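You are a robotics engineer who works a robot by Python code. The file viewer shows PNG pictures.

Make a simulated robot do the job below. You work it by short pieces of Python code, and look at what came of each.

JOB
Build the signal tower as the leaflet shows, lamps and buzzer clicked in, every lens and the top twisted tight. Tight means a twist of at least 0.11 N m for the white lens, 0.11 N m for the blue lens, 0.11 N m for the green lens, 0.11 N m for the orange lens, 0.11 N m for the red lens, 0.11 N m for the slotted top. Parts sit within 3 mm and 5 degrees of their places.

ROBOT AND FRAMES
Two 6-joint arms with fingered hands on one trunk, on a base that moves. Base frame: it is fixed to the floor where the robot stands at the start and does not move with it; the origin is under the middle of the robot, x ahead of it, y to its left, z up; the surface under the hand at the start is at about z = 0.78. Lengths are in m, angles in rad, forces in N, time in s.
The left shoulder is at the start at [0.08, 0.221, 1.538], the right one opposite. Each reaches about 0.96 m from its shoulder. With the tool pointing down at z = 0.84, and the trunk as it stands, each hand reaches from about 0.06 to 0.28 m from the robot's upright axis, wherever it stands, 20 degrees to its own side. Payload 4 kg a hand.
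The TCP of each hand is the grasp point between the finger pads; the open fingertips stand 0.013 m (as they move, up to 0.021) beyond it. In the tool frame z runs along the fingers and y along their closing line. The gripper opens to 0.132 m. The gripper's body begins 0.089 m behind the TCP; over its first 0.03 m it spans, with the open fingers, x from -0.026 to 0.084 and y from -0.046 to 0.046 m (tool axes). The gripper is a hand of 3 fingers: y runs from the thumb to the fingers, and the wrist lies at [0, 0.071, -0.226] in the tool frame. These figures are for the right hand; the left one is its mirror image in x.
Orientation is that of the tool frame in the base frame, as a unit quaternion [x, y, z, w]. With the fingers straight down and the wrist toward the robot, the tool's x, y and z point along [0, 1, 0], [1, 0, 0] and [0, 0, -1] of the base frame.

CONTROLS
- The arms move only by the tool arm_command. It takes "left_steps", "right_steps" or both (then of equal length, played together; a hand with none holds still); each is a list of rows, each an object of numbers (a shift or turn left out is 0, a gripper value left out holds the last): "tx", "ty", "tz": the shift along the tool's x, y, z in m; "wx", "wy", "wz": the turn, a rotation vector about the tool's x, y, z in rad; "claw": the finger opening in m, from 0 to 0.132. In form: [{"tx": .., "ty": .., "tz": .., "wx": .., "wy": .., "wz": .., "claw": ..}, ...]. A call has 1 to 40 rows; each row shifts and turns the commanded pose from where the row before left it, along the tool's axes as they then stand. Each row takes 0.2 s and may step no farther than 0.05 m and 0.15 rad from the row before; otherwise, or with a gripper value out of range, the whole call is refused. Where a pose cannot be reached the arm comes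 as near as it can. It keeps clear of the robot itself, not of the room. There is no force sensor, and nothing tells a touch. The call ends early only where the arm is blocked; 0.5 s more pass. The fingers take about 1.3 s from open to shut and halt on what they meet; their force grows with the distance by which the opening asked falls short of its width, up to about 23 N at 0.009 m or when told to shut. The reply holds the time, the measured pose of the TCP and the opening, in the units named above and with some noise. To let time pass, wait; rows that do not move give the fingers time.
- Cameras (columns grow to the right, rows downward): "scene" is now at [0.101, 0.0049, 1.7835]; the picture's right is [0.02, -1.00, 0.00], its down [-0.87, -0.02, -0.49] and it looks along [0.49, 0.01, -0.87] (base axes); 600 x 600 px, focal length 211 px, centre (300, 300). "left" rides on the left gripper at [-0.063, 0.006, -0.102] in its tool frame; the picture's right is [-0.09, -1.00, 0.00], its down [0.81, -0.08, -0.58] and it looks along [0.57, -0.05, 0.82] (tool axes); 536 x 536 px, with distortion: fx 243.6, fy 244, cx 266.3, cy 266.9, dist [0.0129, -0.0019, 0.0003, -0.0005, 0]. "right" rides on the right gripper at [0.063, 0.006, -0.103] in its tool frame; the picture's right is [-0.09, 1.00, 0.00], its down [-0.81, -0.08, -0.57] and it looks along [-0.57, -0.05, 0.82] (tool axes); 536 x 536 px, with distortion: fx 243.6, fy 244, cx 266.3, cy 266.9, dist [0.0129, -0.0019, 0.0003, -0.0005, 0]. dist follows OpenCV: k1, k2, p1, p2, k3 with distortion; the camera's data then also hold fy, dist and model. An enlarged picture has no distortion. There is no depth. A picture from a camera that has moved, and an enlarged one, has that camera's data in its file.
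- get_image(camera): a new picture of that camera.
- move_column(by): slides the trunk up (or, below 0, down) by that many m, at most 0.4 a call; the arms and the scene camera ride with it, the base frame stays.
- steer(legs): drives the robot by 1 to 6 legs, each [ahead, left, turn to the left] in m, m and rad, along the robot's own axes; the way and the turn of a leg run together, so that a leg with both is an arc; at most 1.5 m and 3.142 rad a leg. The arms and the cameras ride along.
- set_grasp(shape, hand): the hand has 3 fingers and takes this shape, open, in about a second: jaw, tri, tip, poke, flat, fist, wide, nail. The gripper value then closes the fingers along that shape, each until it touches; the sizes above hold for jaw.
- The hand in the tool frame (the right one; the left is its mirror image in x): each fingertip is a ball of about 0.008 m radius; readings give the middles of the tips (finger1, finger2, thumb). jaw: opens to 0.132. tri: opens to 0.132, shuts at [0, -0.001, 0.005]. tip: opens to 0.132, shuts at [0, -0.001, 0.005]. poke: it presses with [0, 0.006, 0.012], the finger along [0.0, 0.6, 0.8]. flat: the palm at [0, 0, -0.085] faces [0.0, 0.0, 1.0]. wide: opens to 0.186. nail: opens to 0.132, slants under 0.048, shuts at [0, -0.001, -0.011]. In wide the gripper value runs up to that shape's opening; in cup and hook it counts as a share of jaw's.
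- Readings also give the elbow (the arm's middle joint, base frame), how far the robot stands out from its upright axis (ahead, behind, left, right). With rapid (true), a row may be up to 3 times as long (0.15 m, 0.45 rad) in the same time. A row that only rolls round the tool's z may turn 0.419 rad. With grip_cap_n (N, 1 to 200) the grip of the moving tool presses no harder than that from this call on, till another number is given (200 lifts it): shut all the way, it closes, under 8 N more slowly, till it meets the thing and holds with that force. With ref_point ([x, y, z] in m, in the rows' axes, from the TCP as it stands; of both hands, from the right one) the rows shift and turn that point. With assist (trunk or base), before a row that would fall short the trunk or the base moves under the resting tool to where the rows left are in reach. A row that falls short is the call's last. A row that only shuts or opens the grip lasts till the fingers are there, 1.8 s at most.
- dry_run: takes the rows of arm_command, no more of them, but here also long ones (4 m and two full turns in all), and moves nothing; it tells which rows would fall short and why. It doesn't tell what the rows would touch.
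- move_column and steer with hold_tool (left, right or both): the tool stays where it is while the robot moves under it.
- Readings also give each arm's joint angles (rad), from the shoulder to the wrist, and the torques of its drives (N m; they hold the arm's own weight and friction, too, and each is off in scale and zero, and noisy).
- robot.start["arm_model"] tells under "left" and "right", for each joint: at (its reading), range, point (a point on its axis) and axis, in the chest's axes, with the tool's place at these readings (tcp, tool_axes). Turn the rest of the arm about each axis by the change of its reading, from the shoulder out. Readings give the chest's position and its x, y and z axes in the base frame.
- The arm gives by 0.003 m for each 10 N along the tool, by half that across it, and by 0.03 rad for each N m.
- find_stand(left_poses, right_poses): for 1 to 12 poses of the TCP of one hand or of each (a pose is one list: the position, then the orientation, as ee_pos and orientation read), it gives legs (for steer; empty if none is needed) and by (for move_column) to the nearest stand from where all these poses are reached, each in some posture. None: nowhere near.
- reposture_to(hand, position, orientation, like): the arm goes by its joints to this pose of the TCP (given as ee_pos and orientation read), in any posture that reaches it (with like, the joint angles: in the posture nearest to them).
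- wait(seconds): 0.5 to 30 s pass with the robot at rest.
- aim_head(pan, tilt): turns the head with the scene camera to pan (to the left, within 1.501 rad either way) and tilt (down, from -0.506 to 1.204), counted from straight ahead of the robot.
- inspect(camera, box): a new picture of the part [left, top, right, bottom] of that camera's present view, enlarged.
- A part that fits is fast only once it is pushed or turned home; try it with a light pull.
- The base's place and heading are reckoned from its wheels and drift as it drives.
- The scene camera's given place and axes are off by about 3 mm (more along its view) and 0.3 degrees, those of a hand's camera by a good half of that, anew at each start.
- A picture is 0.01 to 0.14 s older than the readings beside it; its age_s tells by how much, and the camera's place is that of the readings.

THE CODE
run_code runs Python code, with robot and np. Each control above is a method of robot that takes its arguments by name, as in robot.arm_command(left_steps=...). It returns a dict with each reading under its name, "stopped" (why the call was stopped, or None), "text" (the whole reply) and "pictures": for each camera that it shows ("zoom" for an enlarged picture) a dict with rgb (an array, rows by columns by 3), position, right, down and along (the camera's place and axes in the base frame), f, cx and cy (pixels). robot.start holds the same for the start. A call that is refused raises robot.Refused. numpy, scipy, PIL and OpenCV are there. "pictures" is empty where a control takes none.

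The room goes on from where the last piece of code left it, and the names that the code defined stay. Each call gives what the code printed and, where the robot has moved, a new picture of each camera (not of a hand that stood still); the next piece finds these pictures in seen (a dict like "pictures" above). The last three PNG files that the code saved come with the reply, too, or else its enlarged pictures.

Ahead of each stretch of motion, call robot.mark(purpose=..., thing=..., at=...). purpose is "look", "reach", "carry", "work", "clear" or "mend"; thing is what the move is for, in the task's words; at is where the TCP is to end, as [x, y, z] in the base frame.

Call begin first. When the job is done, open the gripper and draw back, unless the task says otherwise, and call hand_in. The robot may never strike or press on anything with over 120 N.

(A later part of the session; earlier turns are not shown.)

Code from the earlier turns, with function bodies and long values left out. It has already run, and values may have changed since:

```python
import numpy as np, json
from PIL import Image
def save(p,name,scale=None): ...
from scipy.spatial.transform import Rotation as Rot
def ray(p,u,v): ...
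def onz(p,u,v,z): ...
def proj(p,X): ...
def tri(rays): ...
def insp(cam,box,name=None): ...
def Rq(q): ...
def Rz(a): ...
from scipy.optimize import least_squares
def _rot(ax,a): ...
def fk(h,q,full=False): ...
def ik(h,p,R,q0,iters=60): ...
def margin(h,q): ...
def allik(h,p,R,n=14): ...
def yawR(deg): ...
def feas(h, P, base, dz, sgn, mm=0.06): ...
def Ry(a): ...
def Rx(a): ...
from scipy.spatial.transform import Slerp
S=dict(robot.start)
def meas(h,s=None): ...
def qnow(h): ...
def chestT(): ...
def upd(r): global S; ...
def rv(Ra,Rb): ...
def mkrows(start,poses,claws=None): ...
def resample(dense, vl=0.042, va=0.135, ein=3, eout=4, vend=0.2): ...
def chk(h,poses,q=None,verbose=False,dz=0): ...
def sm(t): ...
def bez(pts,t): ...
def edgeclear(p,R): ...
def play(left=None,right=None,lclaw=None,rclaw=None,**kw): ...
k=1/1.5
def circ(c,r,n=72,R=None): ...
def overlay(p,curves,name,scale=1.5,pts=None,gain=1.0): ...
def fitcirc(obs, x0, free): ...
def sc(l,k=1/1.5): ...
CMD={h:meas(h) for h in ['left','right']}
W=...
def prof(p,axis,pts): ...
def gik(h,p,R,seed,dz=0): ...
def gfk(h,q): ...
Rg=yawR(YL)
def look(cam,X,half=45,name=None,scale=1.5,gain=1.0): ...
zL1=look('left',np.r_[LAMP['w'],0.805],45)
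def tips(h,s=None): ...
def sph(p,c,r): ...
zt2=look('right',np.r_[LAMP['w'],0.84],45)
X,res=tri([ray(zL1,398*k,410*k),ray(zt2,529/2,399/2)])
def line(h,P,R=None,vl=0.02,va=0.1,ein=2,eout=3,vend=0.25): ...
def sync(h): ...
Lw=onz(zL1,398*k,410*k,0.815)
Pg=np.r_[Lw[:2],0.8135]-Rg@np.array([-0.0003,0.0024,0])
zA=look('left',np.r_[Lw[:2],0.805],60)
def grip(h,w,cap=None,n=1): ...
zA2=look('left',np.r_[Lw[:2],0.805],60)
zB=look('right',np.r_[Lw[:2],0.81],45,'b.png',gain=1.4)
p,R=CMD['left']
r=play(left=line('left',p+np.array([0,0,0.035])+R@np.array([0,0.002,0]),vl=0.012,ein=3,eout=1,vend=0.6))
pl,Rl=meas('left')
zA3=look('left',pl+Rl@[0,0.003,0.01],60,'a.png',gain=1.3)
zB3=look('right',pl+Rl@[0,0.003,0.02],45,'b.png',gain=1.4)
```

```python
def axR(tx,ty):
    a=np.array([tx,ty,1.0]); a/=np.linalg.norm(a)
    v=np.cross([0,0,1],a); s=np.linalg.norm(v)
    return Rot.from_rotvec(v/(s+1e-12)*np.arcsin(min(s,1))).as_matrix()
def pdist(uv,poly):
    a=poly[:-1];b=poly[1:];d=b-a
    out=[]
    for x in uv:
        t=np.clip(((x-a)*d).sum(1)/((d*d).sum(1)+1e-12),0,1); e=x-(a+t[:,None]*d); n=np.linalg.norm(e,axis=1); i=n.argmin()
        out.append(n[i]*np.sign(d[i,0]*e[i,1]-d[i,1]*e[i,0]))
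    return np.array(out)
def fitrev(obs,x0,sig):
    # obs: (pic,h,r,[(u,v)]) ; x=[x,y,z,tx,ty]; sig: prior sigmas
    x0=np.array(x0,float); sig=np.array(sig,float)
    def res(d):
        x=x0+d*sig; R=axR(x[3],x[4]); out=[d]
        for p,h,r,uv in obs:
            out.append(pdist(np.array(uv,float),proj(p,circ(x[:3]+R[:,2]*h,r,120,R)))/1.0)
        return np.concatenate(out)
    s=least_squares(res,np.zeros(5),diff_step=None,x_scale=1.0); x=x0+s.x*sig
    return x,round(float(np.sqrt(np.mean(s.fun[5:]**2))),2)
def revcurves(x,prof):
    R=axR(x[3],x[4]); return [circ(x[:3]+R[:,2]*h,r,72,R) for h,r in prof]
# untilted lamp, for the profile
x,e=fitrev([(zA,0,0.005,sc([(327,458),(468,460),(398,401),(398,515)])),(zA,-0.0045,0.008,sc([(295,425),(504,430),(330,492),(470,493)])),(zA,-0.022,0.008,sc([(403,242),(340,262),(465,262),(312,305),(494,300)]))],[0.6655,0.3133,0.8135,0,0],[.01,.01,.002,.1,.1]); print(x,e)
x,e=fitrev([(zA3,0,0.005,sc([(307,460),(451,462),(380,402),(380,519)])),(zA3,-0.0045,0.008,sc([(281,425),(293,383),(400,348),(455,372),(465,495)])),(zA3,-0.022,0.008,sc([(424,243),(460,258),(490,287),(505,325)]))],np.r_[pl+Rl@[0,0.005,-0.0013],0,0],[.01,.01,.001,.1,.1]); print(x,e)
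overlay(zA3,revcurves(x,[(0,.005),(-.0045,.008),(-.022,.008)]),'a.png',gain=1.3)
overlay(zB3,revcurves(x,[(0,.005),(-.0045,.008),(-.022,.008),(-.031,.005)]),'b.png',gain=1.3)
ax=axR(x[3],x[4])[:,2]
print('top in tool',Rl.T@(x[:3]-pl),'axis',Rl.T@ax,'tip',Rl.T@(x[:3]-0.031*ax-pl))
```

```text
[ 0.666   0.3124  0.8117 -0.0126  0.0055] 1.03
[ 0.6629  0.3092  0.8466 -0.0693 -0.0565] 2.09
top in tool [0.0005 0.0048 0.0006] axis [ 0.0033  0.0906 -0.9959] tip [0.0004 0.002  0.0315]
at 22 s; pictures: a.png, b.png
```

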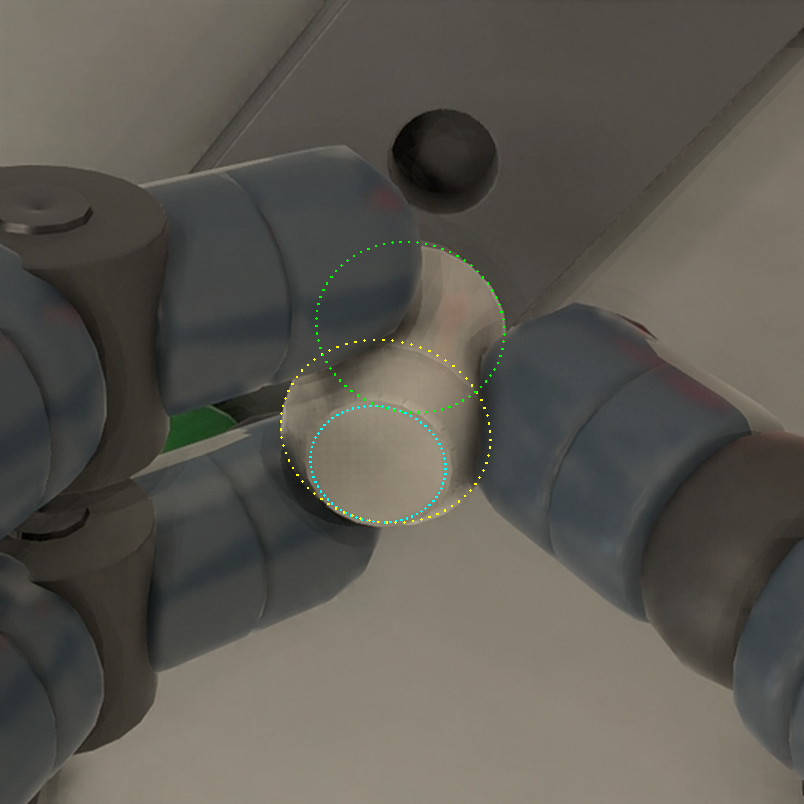

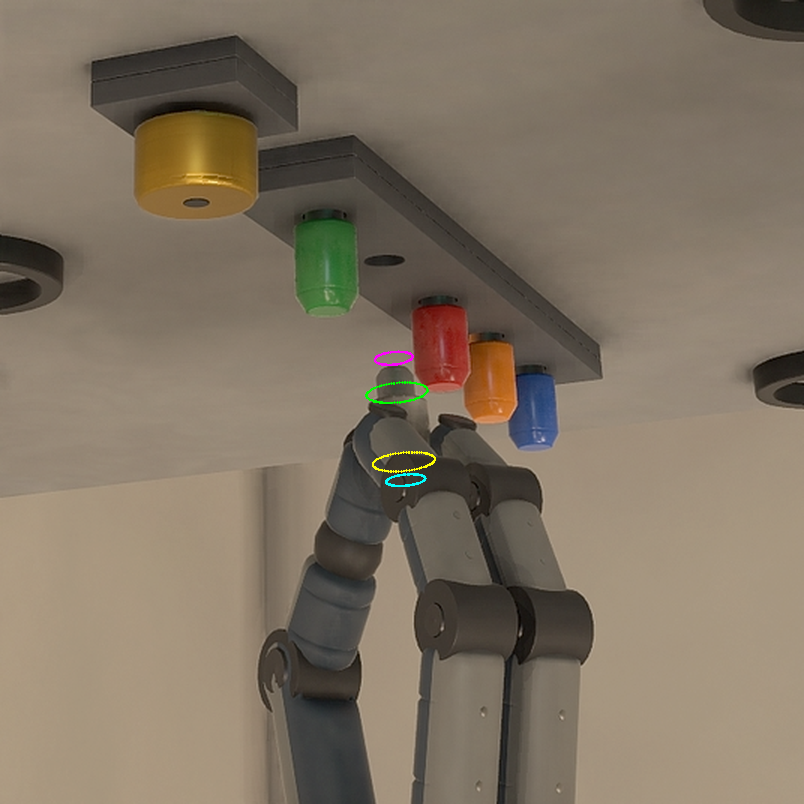

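```python
def rounded(pts,rad):
    pts=[np.array(p,float) for p in pts]; out=[pts[0]]
    rads=rad if hasattr(rad,'__len__') else [rad]*(len(pts)-2)
    for i in range(1,len(pts)-1):
        a,b,c_=pts[i-1],pts[i],pts[i+1]; la=np.linalg.norm(b-a); lc=np.linalg.norm(c_-b)
        ra=min(rads[i-1],la*(0.5 if i>1 else 0.999)); rc=min(rads[i-1],lc*(0.5 if i<len(pts)-2 else 0.999))
        s=b+(a-b)/la*ra; e=b+(c_-b)/lc*rc
        out+=[out[-1]+(s-out[-1])*t for t in np.linspace(0,1,12)[1:]]
        out+=[bez([s,b,e],t) for t in np.linspace(0,1,14)[1:]]
    out+=[out[-1]+(pts[-1]-out[-1])*t for t in np.linspace(0,1,12)[1:]]
    return np.array(out)
def route(h,pts,R1,rad=0.05,vl=0.04,va=0.13,ein=3,eout=4,vend=0.15,start=None,t0=0.0,t1=1.0):
    p0,R0=start or CMD[h]; P=rounded([p0]+list(pts),rad)
    hs=np.r_[0,np.cumsum(np.linalg.norm(np.diff(P[:,:2],axis=0),axis=1)+0.05*np.abs(np.diff(P[:,2])))]; hs/=hs[-1]
    sl=Slerp([0,1],Rot.from_matrix([R0,R1]))
    return resample([(p,sl(float(np.clip((t-t0)/(t1-t0),0,1))).as_matrix()) for p,t in zip(P,hs)],vl,va,ein,eout,vend)
def dry(h,poses,show=False):
    t=robot.dry_run(**{h+'_steps':mkrows(CMD[h],poses)})['text'].split('\n')[0]
    if show or not t.startswith('every'): print('DRY:',t)
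    return t.startswith('every')
tipT=Rl.T@(x[:3]-0.031*ax-pl); axT=Rl.T@ax
Rins=yawR(-150)@Rx(-0.09)
print(Rins@axT)
SOCK=np.array([0.5055,0.0495,0.8175])
Pa=SOCK+[0,0,0.020]-Rins@tipT; print(Pa)
p0=CMD['left'][0]
poses=route('left',[np.r_[p0[:2],0.885],np.r_[Pa[:2],0.885],Pa],Rins,rad=0.05)
chk('left',poses); 
if dry('left',poses):
    r=play(left=poses)
    pl,Rl=meas('left')
    zA4=look('left',pl+Rl@[0,0.003,0.03],60,'a.png',gain=1.3)
    zB4=look('right',SOCK+[0,0,0.015],45,'b.png',gain=1.4)
```

```text
[ 0.001  -0.0032  1.    ]
[0.5094 0.0523 0.8687]
chk left: n=12 margin 0.298 err 0.0001 maxdq 0.13 elbow z 1.012 qend [-0.74 -0.24  2.17 -0.58 -1.7  -2.02]
left at [0.511  0.0521 0.8683] err mm [ 1.6 -0.2 -0.4] rot err [ 0.0001 -0.0036 -0.001 ] w 0.0073 t 25.1
at 25 s; pictures: scene, left, a.png, b.png
```

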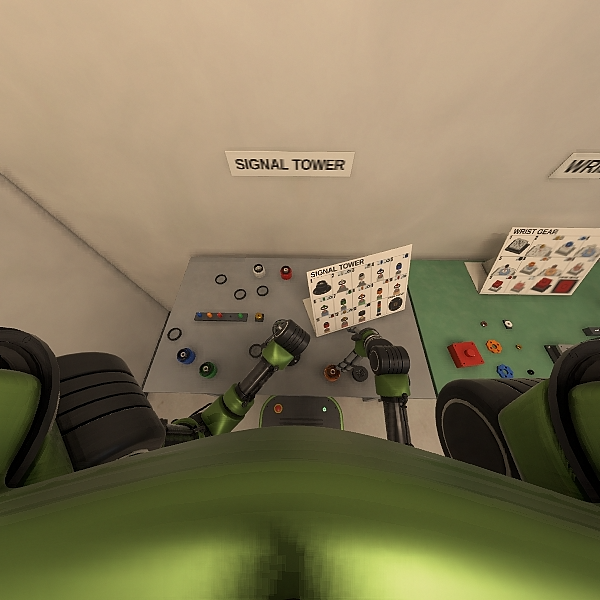

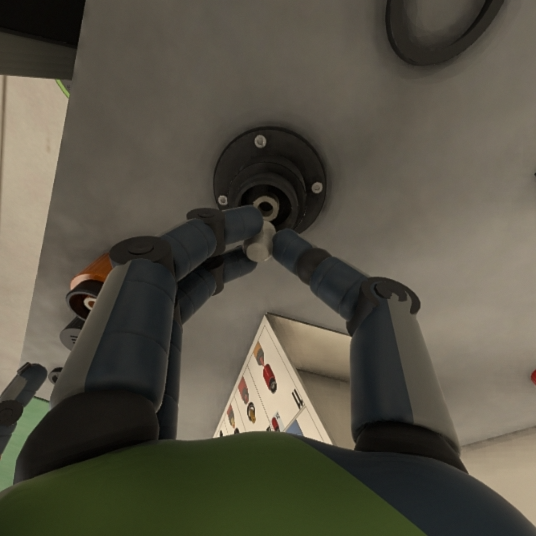

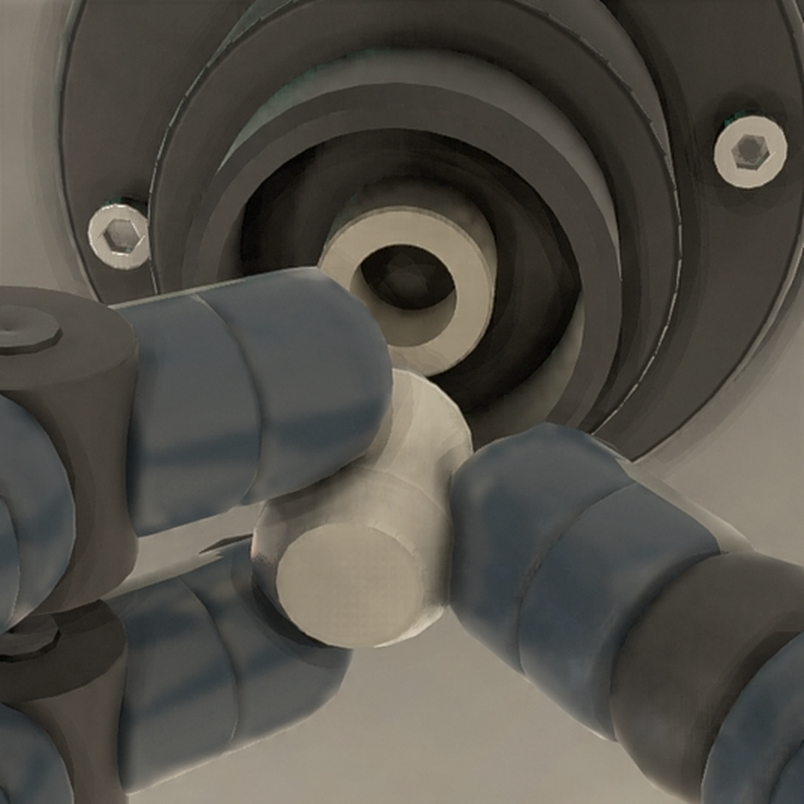

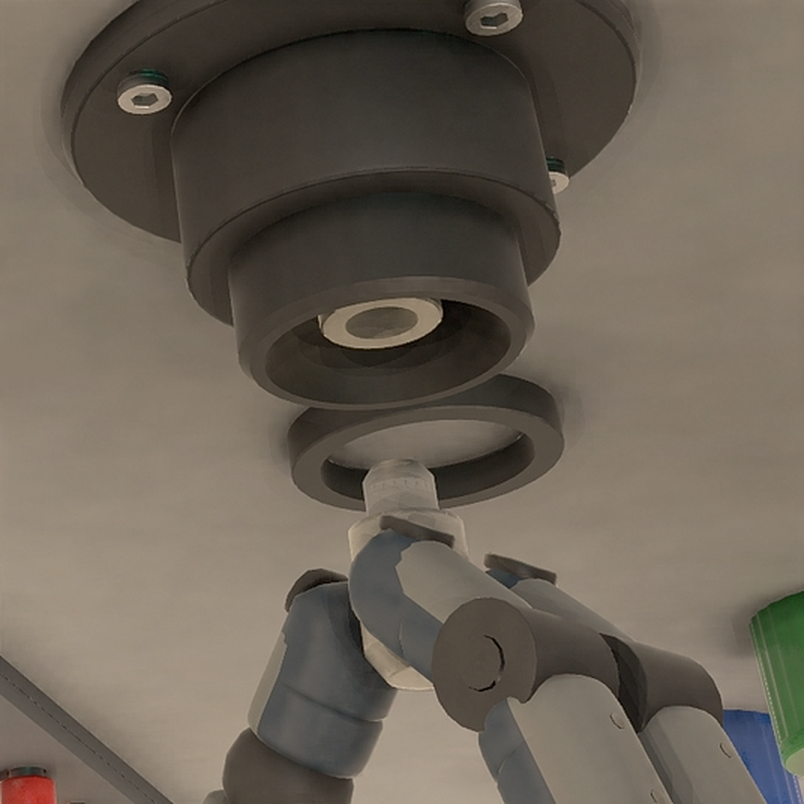

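```python
zA4b=insp('left',[205,115,335,245],'c.png')
xs,e=fitrev([(zA4,0,0.0053,sc([(402,244),(457,295),(403,347),(351,290)])),(zA4,0,0.009,sc([(405,207),(493,290),(325,258),(440,374)])),
 (zA4,0.005,0.0180,sc([(400,129),(582,275),(243,215),(300,155),(520,180)])),(zA4,-0.009,0.028,sc([(150,215),(680,255),(640,90),(205,65)]))],np.r_[SOCK,0,0],[.01,.01,.005,.002,.002]); print('socket L',xs,e)
xl,e=fitrev([(zA4,0,0.005,sc([(277,580),(421,584),(350,523),(350,641)])),(zA4,-0.0045,0.008,sc([(251,547),(263,505),(370,470),(425,494),(435,617)])),(zA4,-0.022,0.008,sc([(394,368),(430,382),(459,409),(473,447)]))],np.r_[pl+Rl@[0.0005,0.0048,0.0006],0,0],[.01,.01,.0005,.1,.1]); print('lamp L',xl,e)
ax=axR(xl[3],xl[4])[:,2]; print('top in tool',Rl.T@(xl[:3]-pl),'tip',xl[:3]-0.031*ax)
for n,uv in [('a',(120,236)),('b',(751,152))]: print(n,onz(zA4,uv[0]*k,uv[1]*k,0.787))
# right camera shifted so that it agrees on the socket
def shifted(p,d): q=dict(p); q['position']=np.array(p['position'])+d; return q
o,d=ray(zB4,381*k,324*k); dd=(xs[:3]-o)-d*((xs[:3]-o)@d); print('right shift',dd)
zB4s=shifted(zB4,dd)
overlay(zB4s,revcurves(xl,[(0,.005),(-.0045,.008),(-.022,.008),(-.031,.004)])+revcurves(xs,[(0,.0053),(0.005,.018),(-0.009,.028)]),'b.png',gain=1.4)
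overlay(zA4,revcurves(xl,[(0,.005),(-.0045,.008),(-.022,.008),(-.031,.004)])+revcurves(xs,[(0,.0053),(0.005,.018),(-0.009,.028)]),'a.png',gain=1.4)
```

```text
socket L [ 0.5046  0.0489  0.816   0.0008 -0.0016] 1.9
lamp L [ 0.5061  0.0474  0.8683 -0.0099 -0.0015] 2.1
top in tool [0.0016 0.0066 0.0005] tip [0.5064 0.0474 0.8373]
a [0.478  0.0238 0.787 ]
b [0.5301 0.0751 0.787 ]
right shift [-0.0021 -0.0015 -0.0037]
at 25 s; pictures: c.png, b.png, a.png
```

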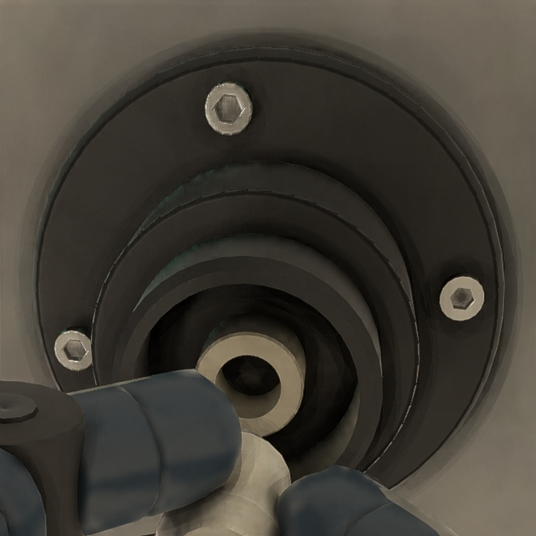

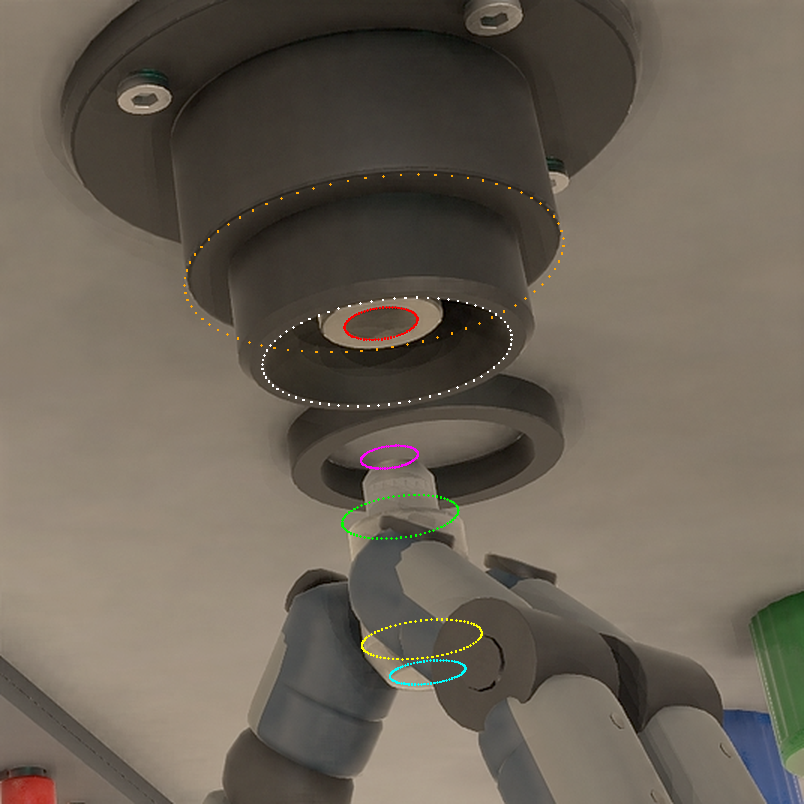

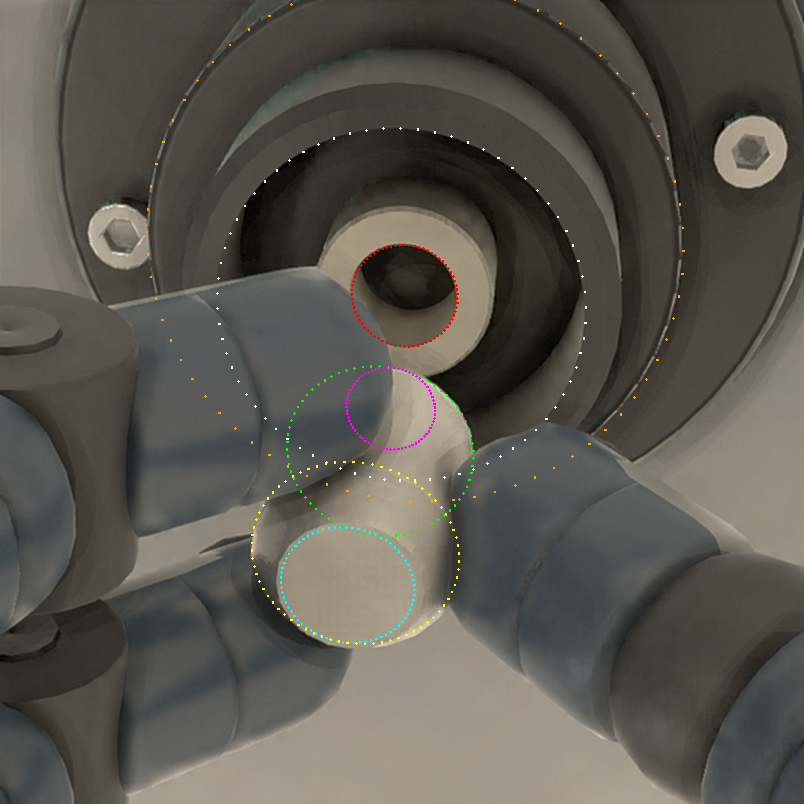

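```python
def camR(p): 
    M=np.stack([p['right'],p['down'],p['along']],1); U,_,V=np.linalg.svd(M); return U@V
CT={}
for h in ['left','right']:
    p,R=meas(h,robot.start); pc=robot.start['pictures'][h]
    CT[h]=(R.T@(pc['position']-p),R.T@camR(pc)); print(h,CT[h][0])
def tcp_from(pic,h):
    R=camR(pic)@CT[h][1].T; return np.array(pic['position'])-R@CT[h][0],R
def now(h,n=1):
    return tcp_from(robot.get_image(camera=h)['pictures'][h],h)
for nm,z in [('zA',zA),('zA2',zA2),('zA3',zA3),('zA4',zA4),('zA4b',zA4b)]: print(nm,tcp_from(z,'left')[0])
print([now('left')[0] for i in range(3)], 'reading',meas('left')[0],'cmd',CMD['left'][0])
obsL=[(zA4,0,0.0052,sc([(277,580),(421,584),(350,523),(350,641)])),(zA4,-0.0045,0.008,sc([(251,547),(263,505),(370,470),(425,494),(435,617)])),(zA4,-0.022,0.008,sc([(394,368),(430,382),(459,409),(473,447)]))]
obsR=[(zB4s,-0.022,0.008,sc([(348,533),(464,522),(406,508)])),(zB4s,-0.029,0.005,sc([(362,483),(435,477)])),(zB4s,0,0.0052,sc([(420,690)]))]
xl,e=fitrev(obsL+obsR,xl,[.01,.01,.01,.1,.1]); ax=axR(xl[3],xl[4])[:,2]
print(xl,e,'tip-sock',(xl[:3]-0.0305*ax-xs[:3])*1000)
overlay(zB4s,revcurves(xl,[(0,.005),(-.0045,.008),(-.022,.008),(-.0305,.004)]),'b.png',gain=1.4)
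```

```text
left [-0.0634  0.0043 -0.1018]
right [ 0.0639  0.005  -0.1023]
zA [0.6672 0.3129 0.8135]
zA2 [0.6659 0.3135 0.8133]
zA3 [0.6657 0.3115 0.8471]
zA4 [0.5086 0.05   0.8697]
zA4b [0.5086 0.05   0.8697]
[array([0.5086, 0.05  , 0.8697]), array([0.5086, 0.05  , 0.8697]), array([0.5086, 0.05  , 0.8697])] reading [0.511  0.0521 0.8683] cmd [0.5094 0.0523 0.8687]
[0.5059 0.048  0.8694 0.0043 0.0004] 1.76 tip-sock [ 1.1715 -0.9732 22.9388]
at 25 s; pictures: b.png
```

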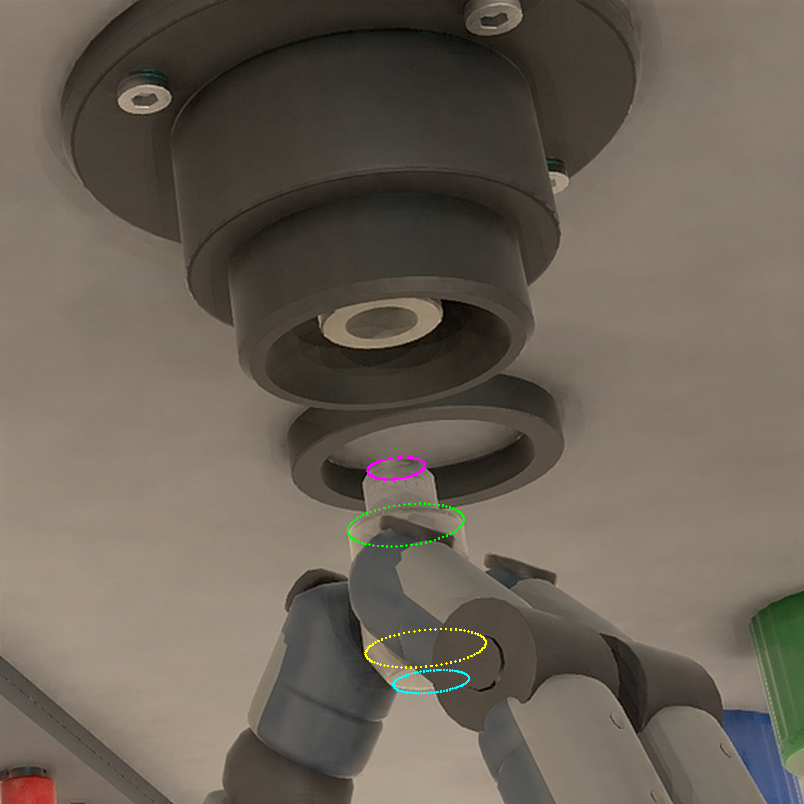

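```python
def rel(h,d,**kw): 
    return play(**{h:line(h,CMD[h][0]+np.array(d)*1e-3,**kw)})
r=rel('left',[-1.2,1.0,-21],vl=0.01)
zA5=insp('left',[205,165,325,285],None); overlay(zA5,[],'a.png',gain=1.3)
zB5=look('right',SOCK+[0,0,0.01],45,'b.png',gain=1.4)
```

```text
left at [0.5089 0.0513 0.8485] err mm [ 0.7 -2.   0.8] rot err [ 0.0001 -0.0036 -0.001 ] w 0.0073 t 26.6
at 27 s; pictures: scene, left, a.png, b.png
```

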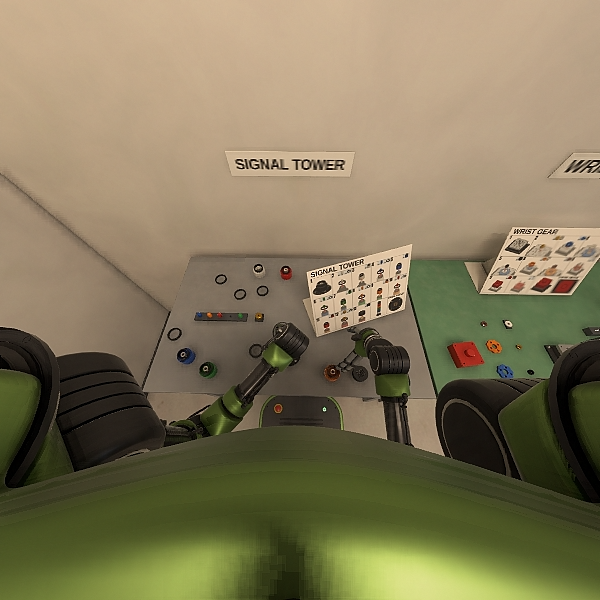

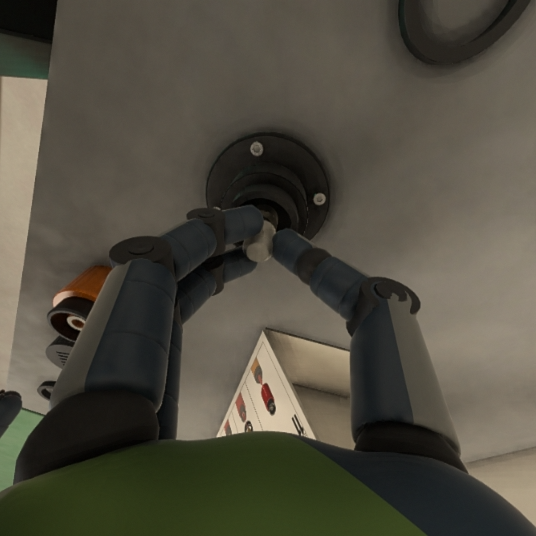

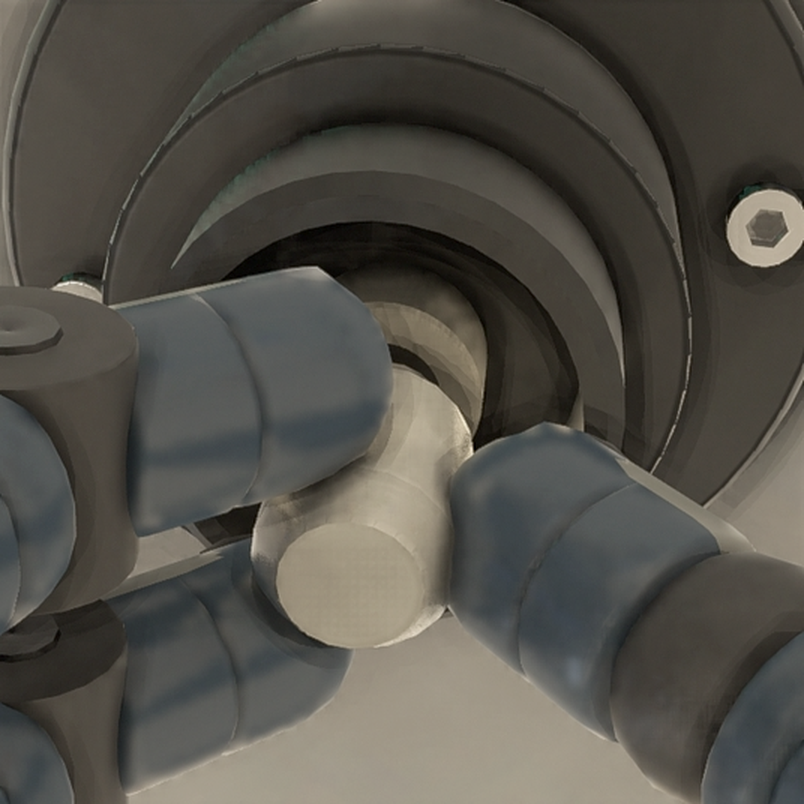

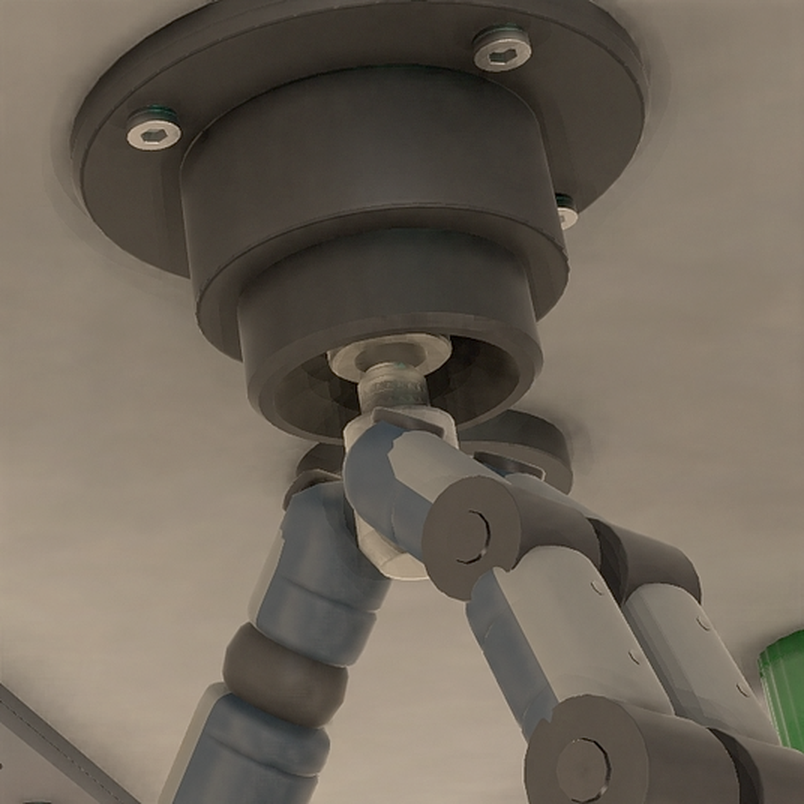

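```python
robot.mark(purpose='work',thing='white lamp',at=(CMD['left'][0]+[0,0,-0.0125]).tolist())
tq0=np.array(S['left_joint torques'])
r=rel('left',[0,0,-12.5],vl=0.003)
print(tq0,S['left_joint torques'],S['left_fingertips'],now('left')[0])
zA6=insp('left',[205,165,325,285],None); overlay(zA6,[],'a.png',gain=1.3)
zB6=look('right',SOCK+[0,0,0.01],45,'b.png',gain=1.4)
```

```text
left at [0.5089 0.0518 0.8381] err mm [ 0.7 -1.5  2.9] rot err [-0.0009 -0.0053 -0.0009] w 0.0074 t 28.2
[ 0.23  4.06  1.48  8.47 -0.47  0.53 -0.04] [1.8, 2.25, 1.55, 6.38, -0.37, 0.48, -0.05] [[-0.0119, 0.0104, 0.0045], [0.0125, 0.0114, 0.0046], [-0.0001, -0.0096, 0.0025]] [0.5078 0.0505 0.8389]
at 28 s; pictures: scene, left, a.png, b.png
```

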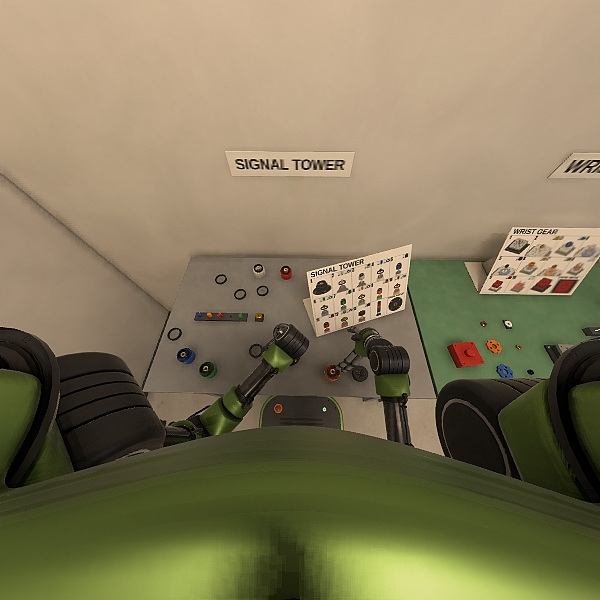

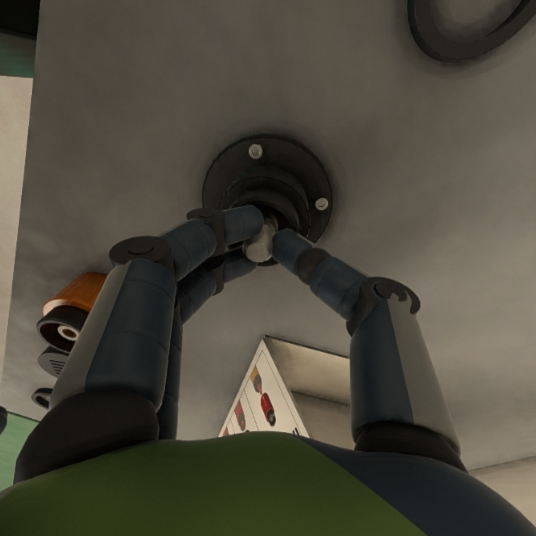

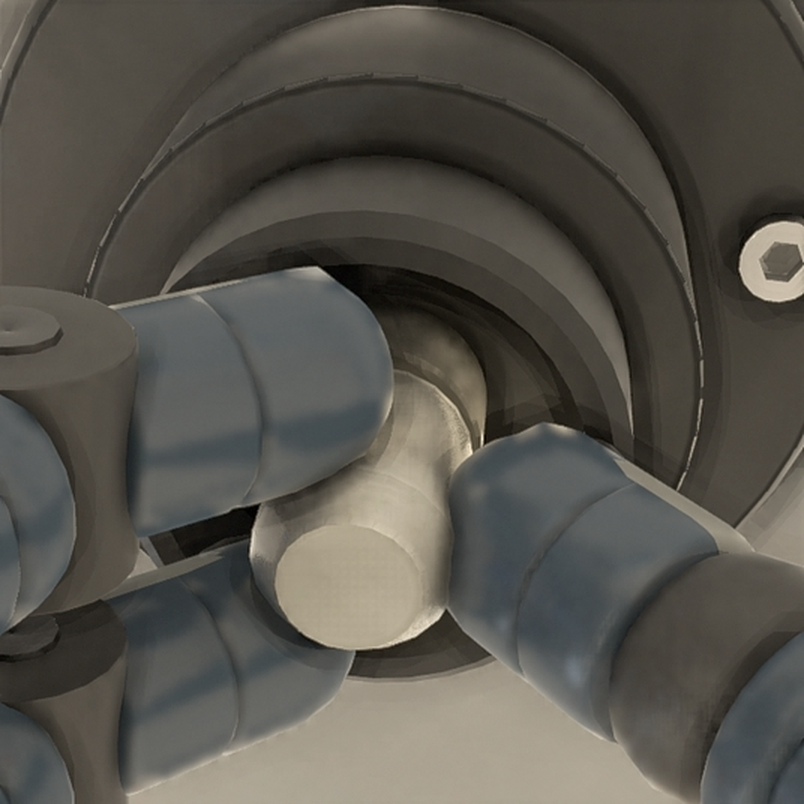

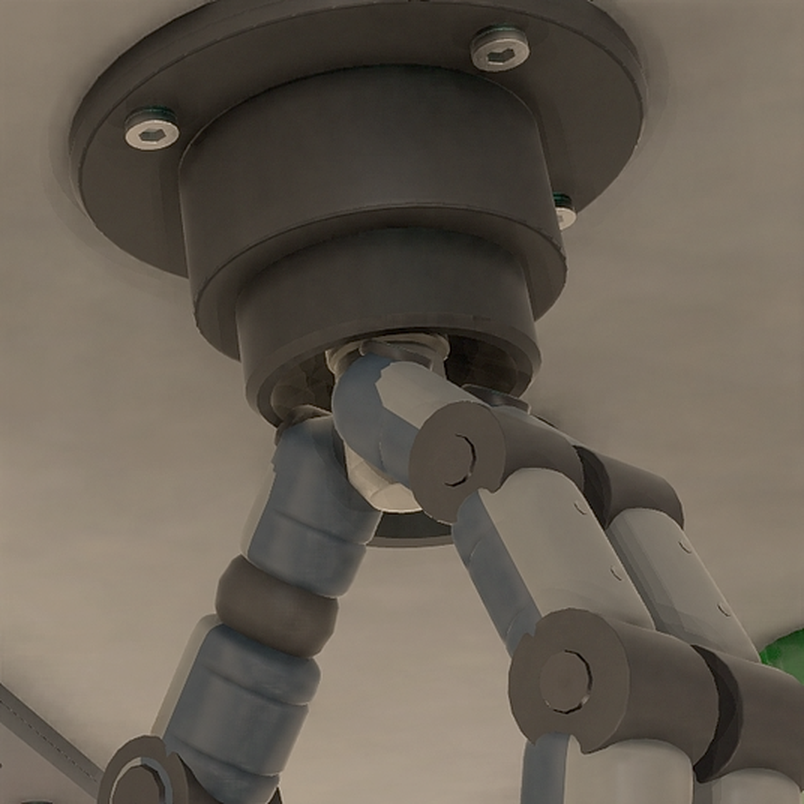

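```python
r=rel('left',[0,0,-3],vl=0.002)
print(S['left_joint torques'],S['left_fingertips'],now('left')[0])
zA7=insp('left',[205,165,325,285],None); overlay(zA7,[],'a.png',gain=1.3)
zB7=insp('right',[276,248,366,338]); 
def crop(z,box,name,scale=4,gain=1.4):
    a=255*(np.asarray(z['rgb']).astype(float)/255)**(1/gain)
    im=Image.fromarray(a.astype(np.uint8)).crop(box); im=im.resize((im.width*scale,im.height*scale),Image.LANCZOS)
    if name: im.save(name)
    return im
def side(ims,name):
    W_=sum(i.width for i in ims); H=max(i.height for i in ims); o=Image.new('RGB',(W_,H)); x=0
    for i in ims: o.paste(i,(x,0)); x+=i.width
    o.save(name)
zB7=look('right',SOCK+[0,0,0.01],45)
side([crop(zB6,(180,190,360,370),None),crop(zB7,(180,190,360,370),None)],'b.png')
```

```text
left at [0.5095 0.0512 0.8373] err mm [ 1.3 -2.1  5.1] rot err [ 0.0016 -0.009  -0.0009] w 0.0082 t 29.0
[1.41, 0.36, 1.3, 5.17, -0.06, 0.52, 0.06] [[-0.0119, 0.0115, 0.0049], [0.0125, 0.0126, 0.005], [-0.0001, -0.0096, 0.0025]] [0.5083 0.0507 0.8381]
at 29 s; pictures: scene, a.png, b.png
```

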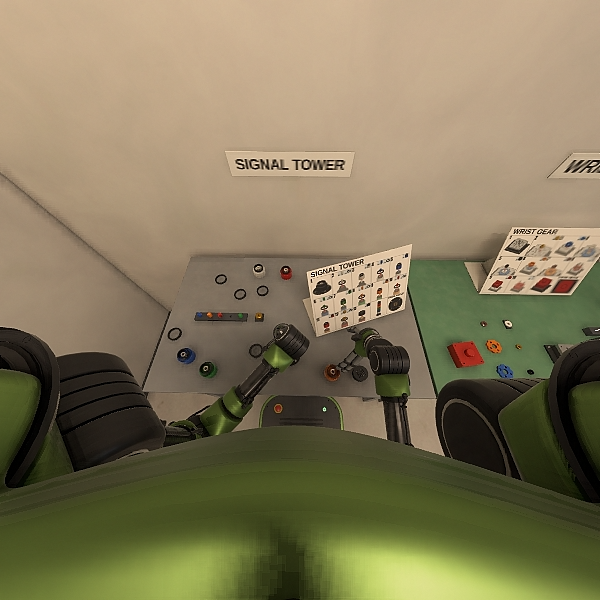

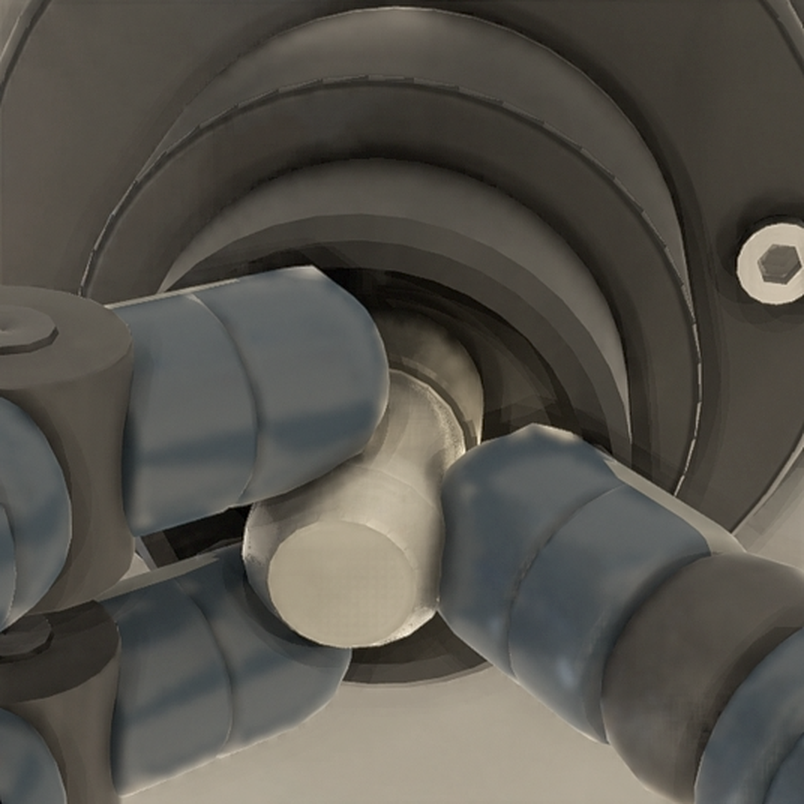

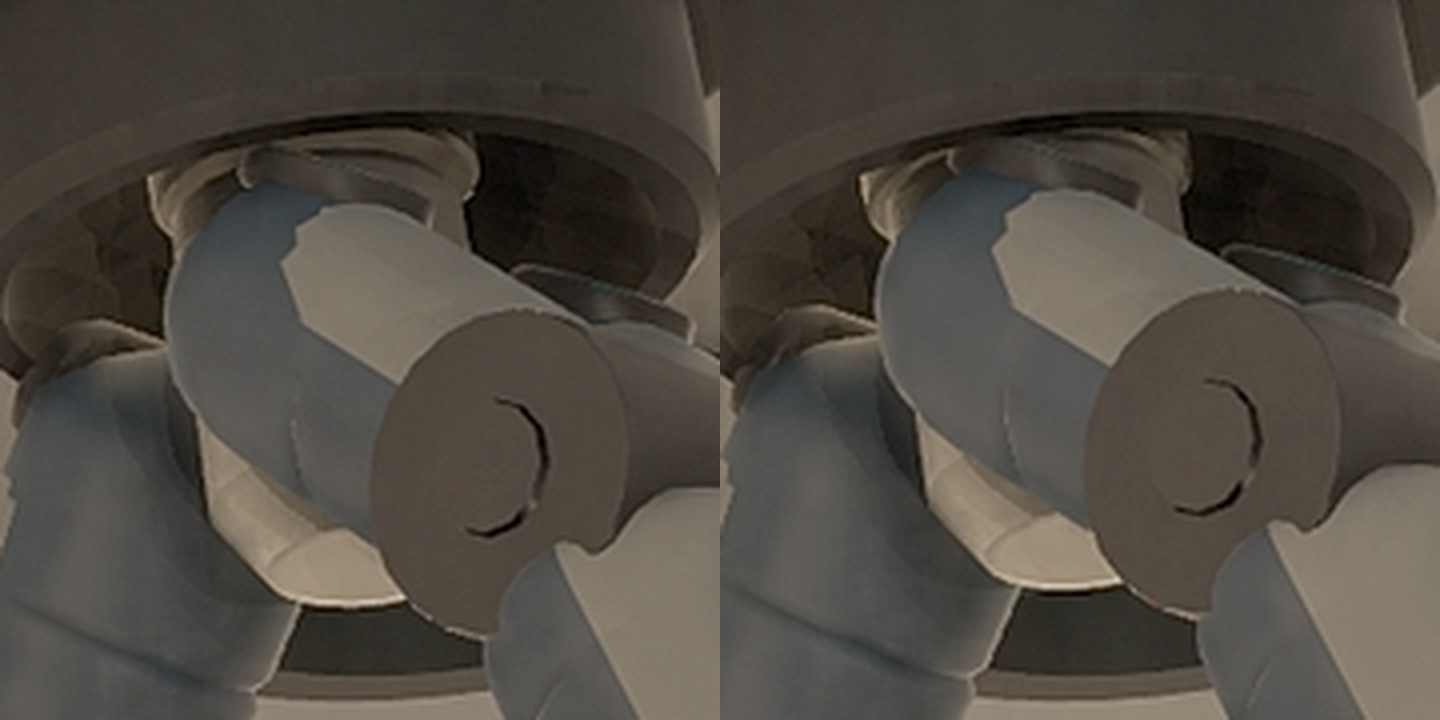

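```python
r=rel('left',[0,0,6.3],vl=0.003)
print(S['left_joint torques'],S['left_fingertips'],now('left')[0])
zA8=insp('left',[205,165,325,285],None); overlay(zA8,[],'a.png',gain=1.3)
zB8=insp('right',[277,253,367,343]); print(zB7['cx'],zB7['cy'],zB8['cx'],zB8['cy'])
zB8=look('right',SOCK+[0,0,0.01],45)
side([crop(zB7,(180,190,360,370),None),crop(zB8,(180,190,360,370),None)],'b.png')
```

```text
left at [0.5103 0.052  0.8369] err mm [ 2.1 -1.3 -1.6] rot err [ 0.002  -0.0045  0.0017] w 0.0072 t 30.3
[0.85, 2.64, 1.77, 10.12, -0.9, 0.22, -0.28] [[-0.0119, 0.0115, 0.0049], [0.0125, 0.0126, 0.005], [-0.0001, -0.0096, 0.0025]] [0.5074 0.0506 0.8384]
-57.8 71.4 -64.0 82.9
at 30 s; pictures: scene, a.png, b.png
```

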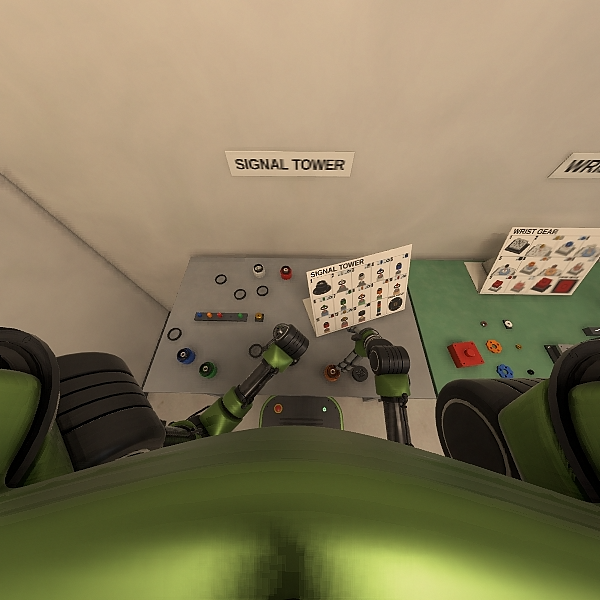

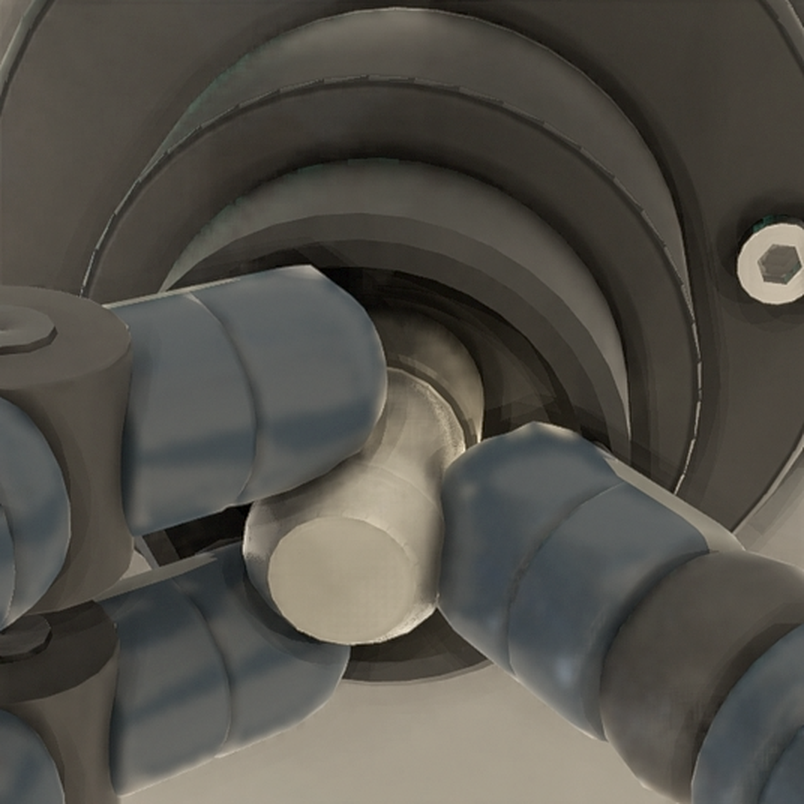

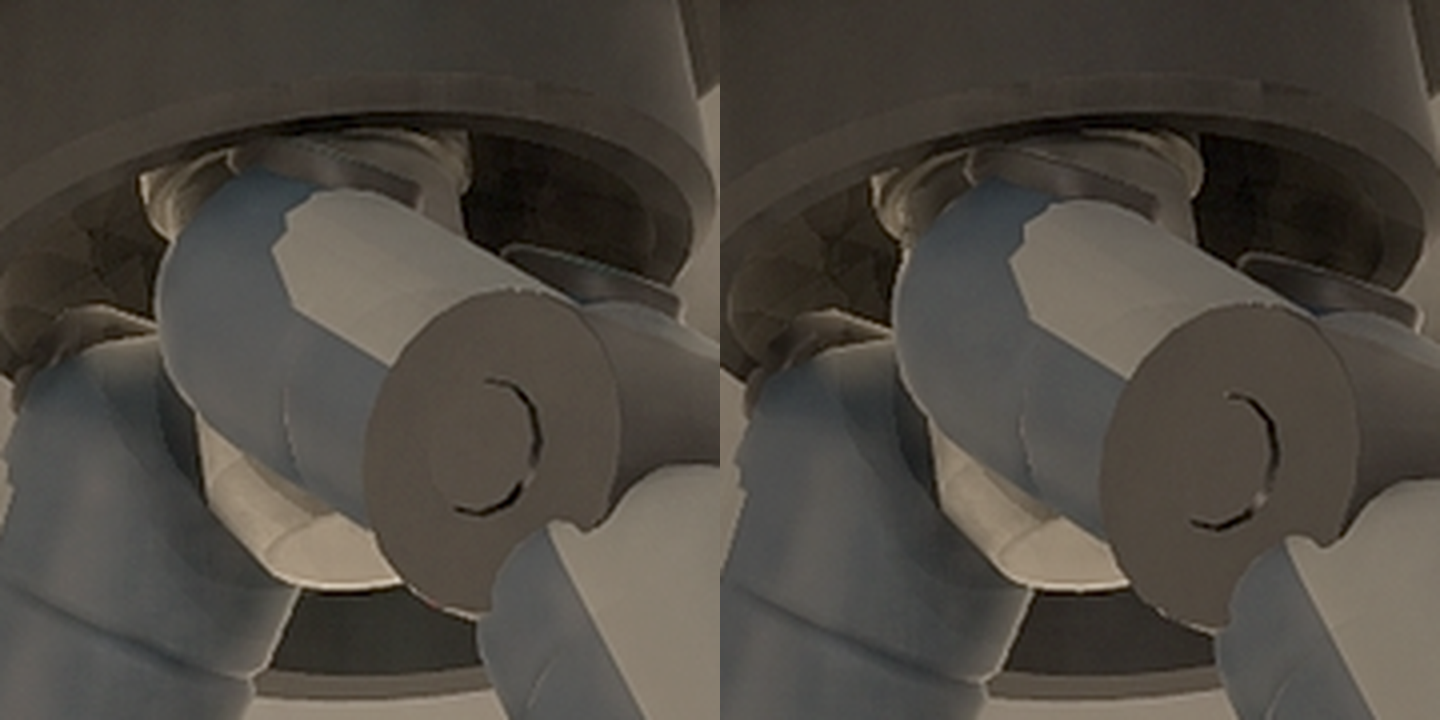

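```python
print('lamp insert CMD',CMD['left'][0],'axis from CMD',CMD['left'][0]+CMD['left'][1]@np.array([0.0005,0.0048,0]))
INS0=(CMD['left'][0].copy(),CMD['left'][1].copy())
OFFS=np.array([-0.0018,0.0011,0])
def clawramp(n,i0,i1,w0,w1):
    cl=[None]*n
    for i in range(i0,min(i1,n-1)+1): cl[i]=float(w0+(w1-w0)*(i-i0+1)/(min(i1,n-1)-i0+1))
    return cl
robot.mark(purpose='clear',thing='white lamp',at=(CMD['left'][0]+[0,0,0.04]).tolist())
r=grip('left',0.028)
C=W['rC']+OFFS; Rg=yawR(-135)
Pa=np.r_[C[:2],0.835]-Rg@[0,0.002,0]
robot.mark(purpose='reach',thing='ring',at=[float(Pa[0]),float(Pa[1]),0.795])
p0=CMD['left'][0]
poses=route('left',[np.r_[p0[:2],0.895],np.r_[Pa[:2],0.875],Pa],Rg,rad=[0.045,0.06])
chk('left',poses)
if dry('left',poses):
    r=play(left=poses,lclaw=clawramp(len(poses),3,8,0.028,0.074))
    zA=look('left',C,70); overlay(zA,[circ(np.r_[C[:2],0.785],0.028),circ(np.r_[C[:2],0.785],0.022)],'a.png',gain=1.3)
    zB=look('right',C+[0,0,0.01],45,'b.png',gain=1.4)
    zB9=look('right',SOCK+[0,0,0.01],45,'c.png',gain=1.4)
    print(S['left_fingertips'])
```

```text
lamp insert CMD [0.5082 0.0533 0.8385] axis from CMD [0.5043 0.0504 0.8389]
left grip w 0.0294 tips [[-0.0123, 0.0222, 0.0052], [0.0112, 0.022, 0.0051], [0.0008, -0.0234, 0.004]] at [0.5088 0.053  0.8386] err [ 0.6 -0.3  0.1] t 31.9
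chk left: n=18 margin 0.302 err 0.0001 maxdq 0.14 elbow z 1.013 qend [ 0.24  0.58  0.99 -0.41 -0.99 -2.47]
left at [0.8727 0.4033 0.8331] err mm [ 2.2  0.3 -1.9] rot err [-0.0008 -0.0018  0.0014] w 0.0731 t 36.0
[[-0.0123, 0.0451, 0.0049], [0.0119, 0.0444, 0.0049], [-0.0005, -0.0455, 0.0042]]
at 36 s; pictures: scene, left, a.png, b.png, c.png
```

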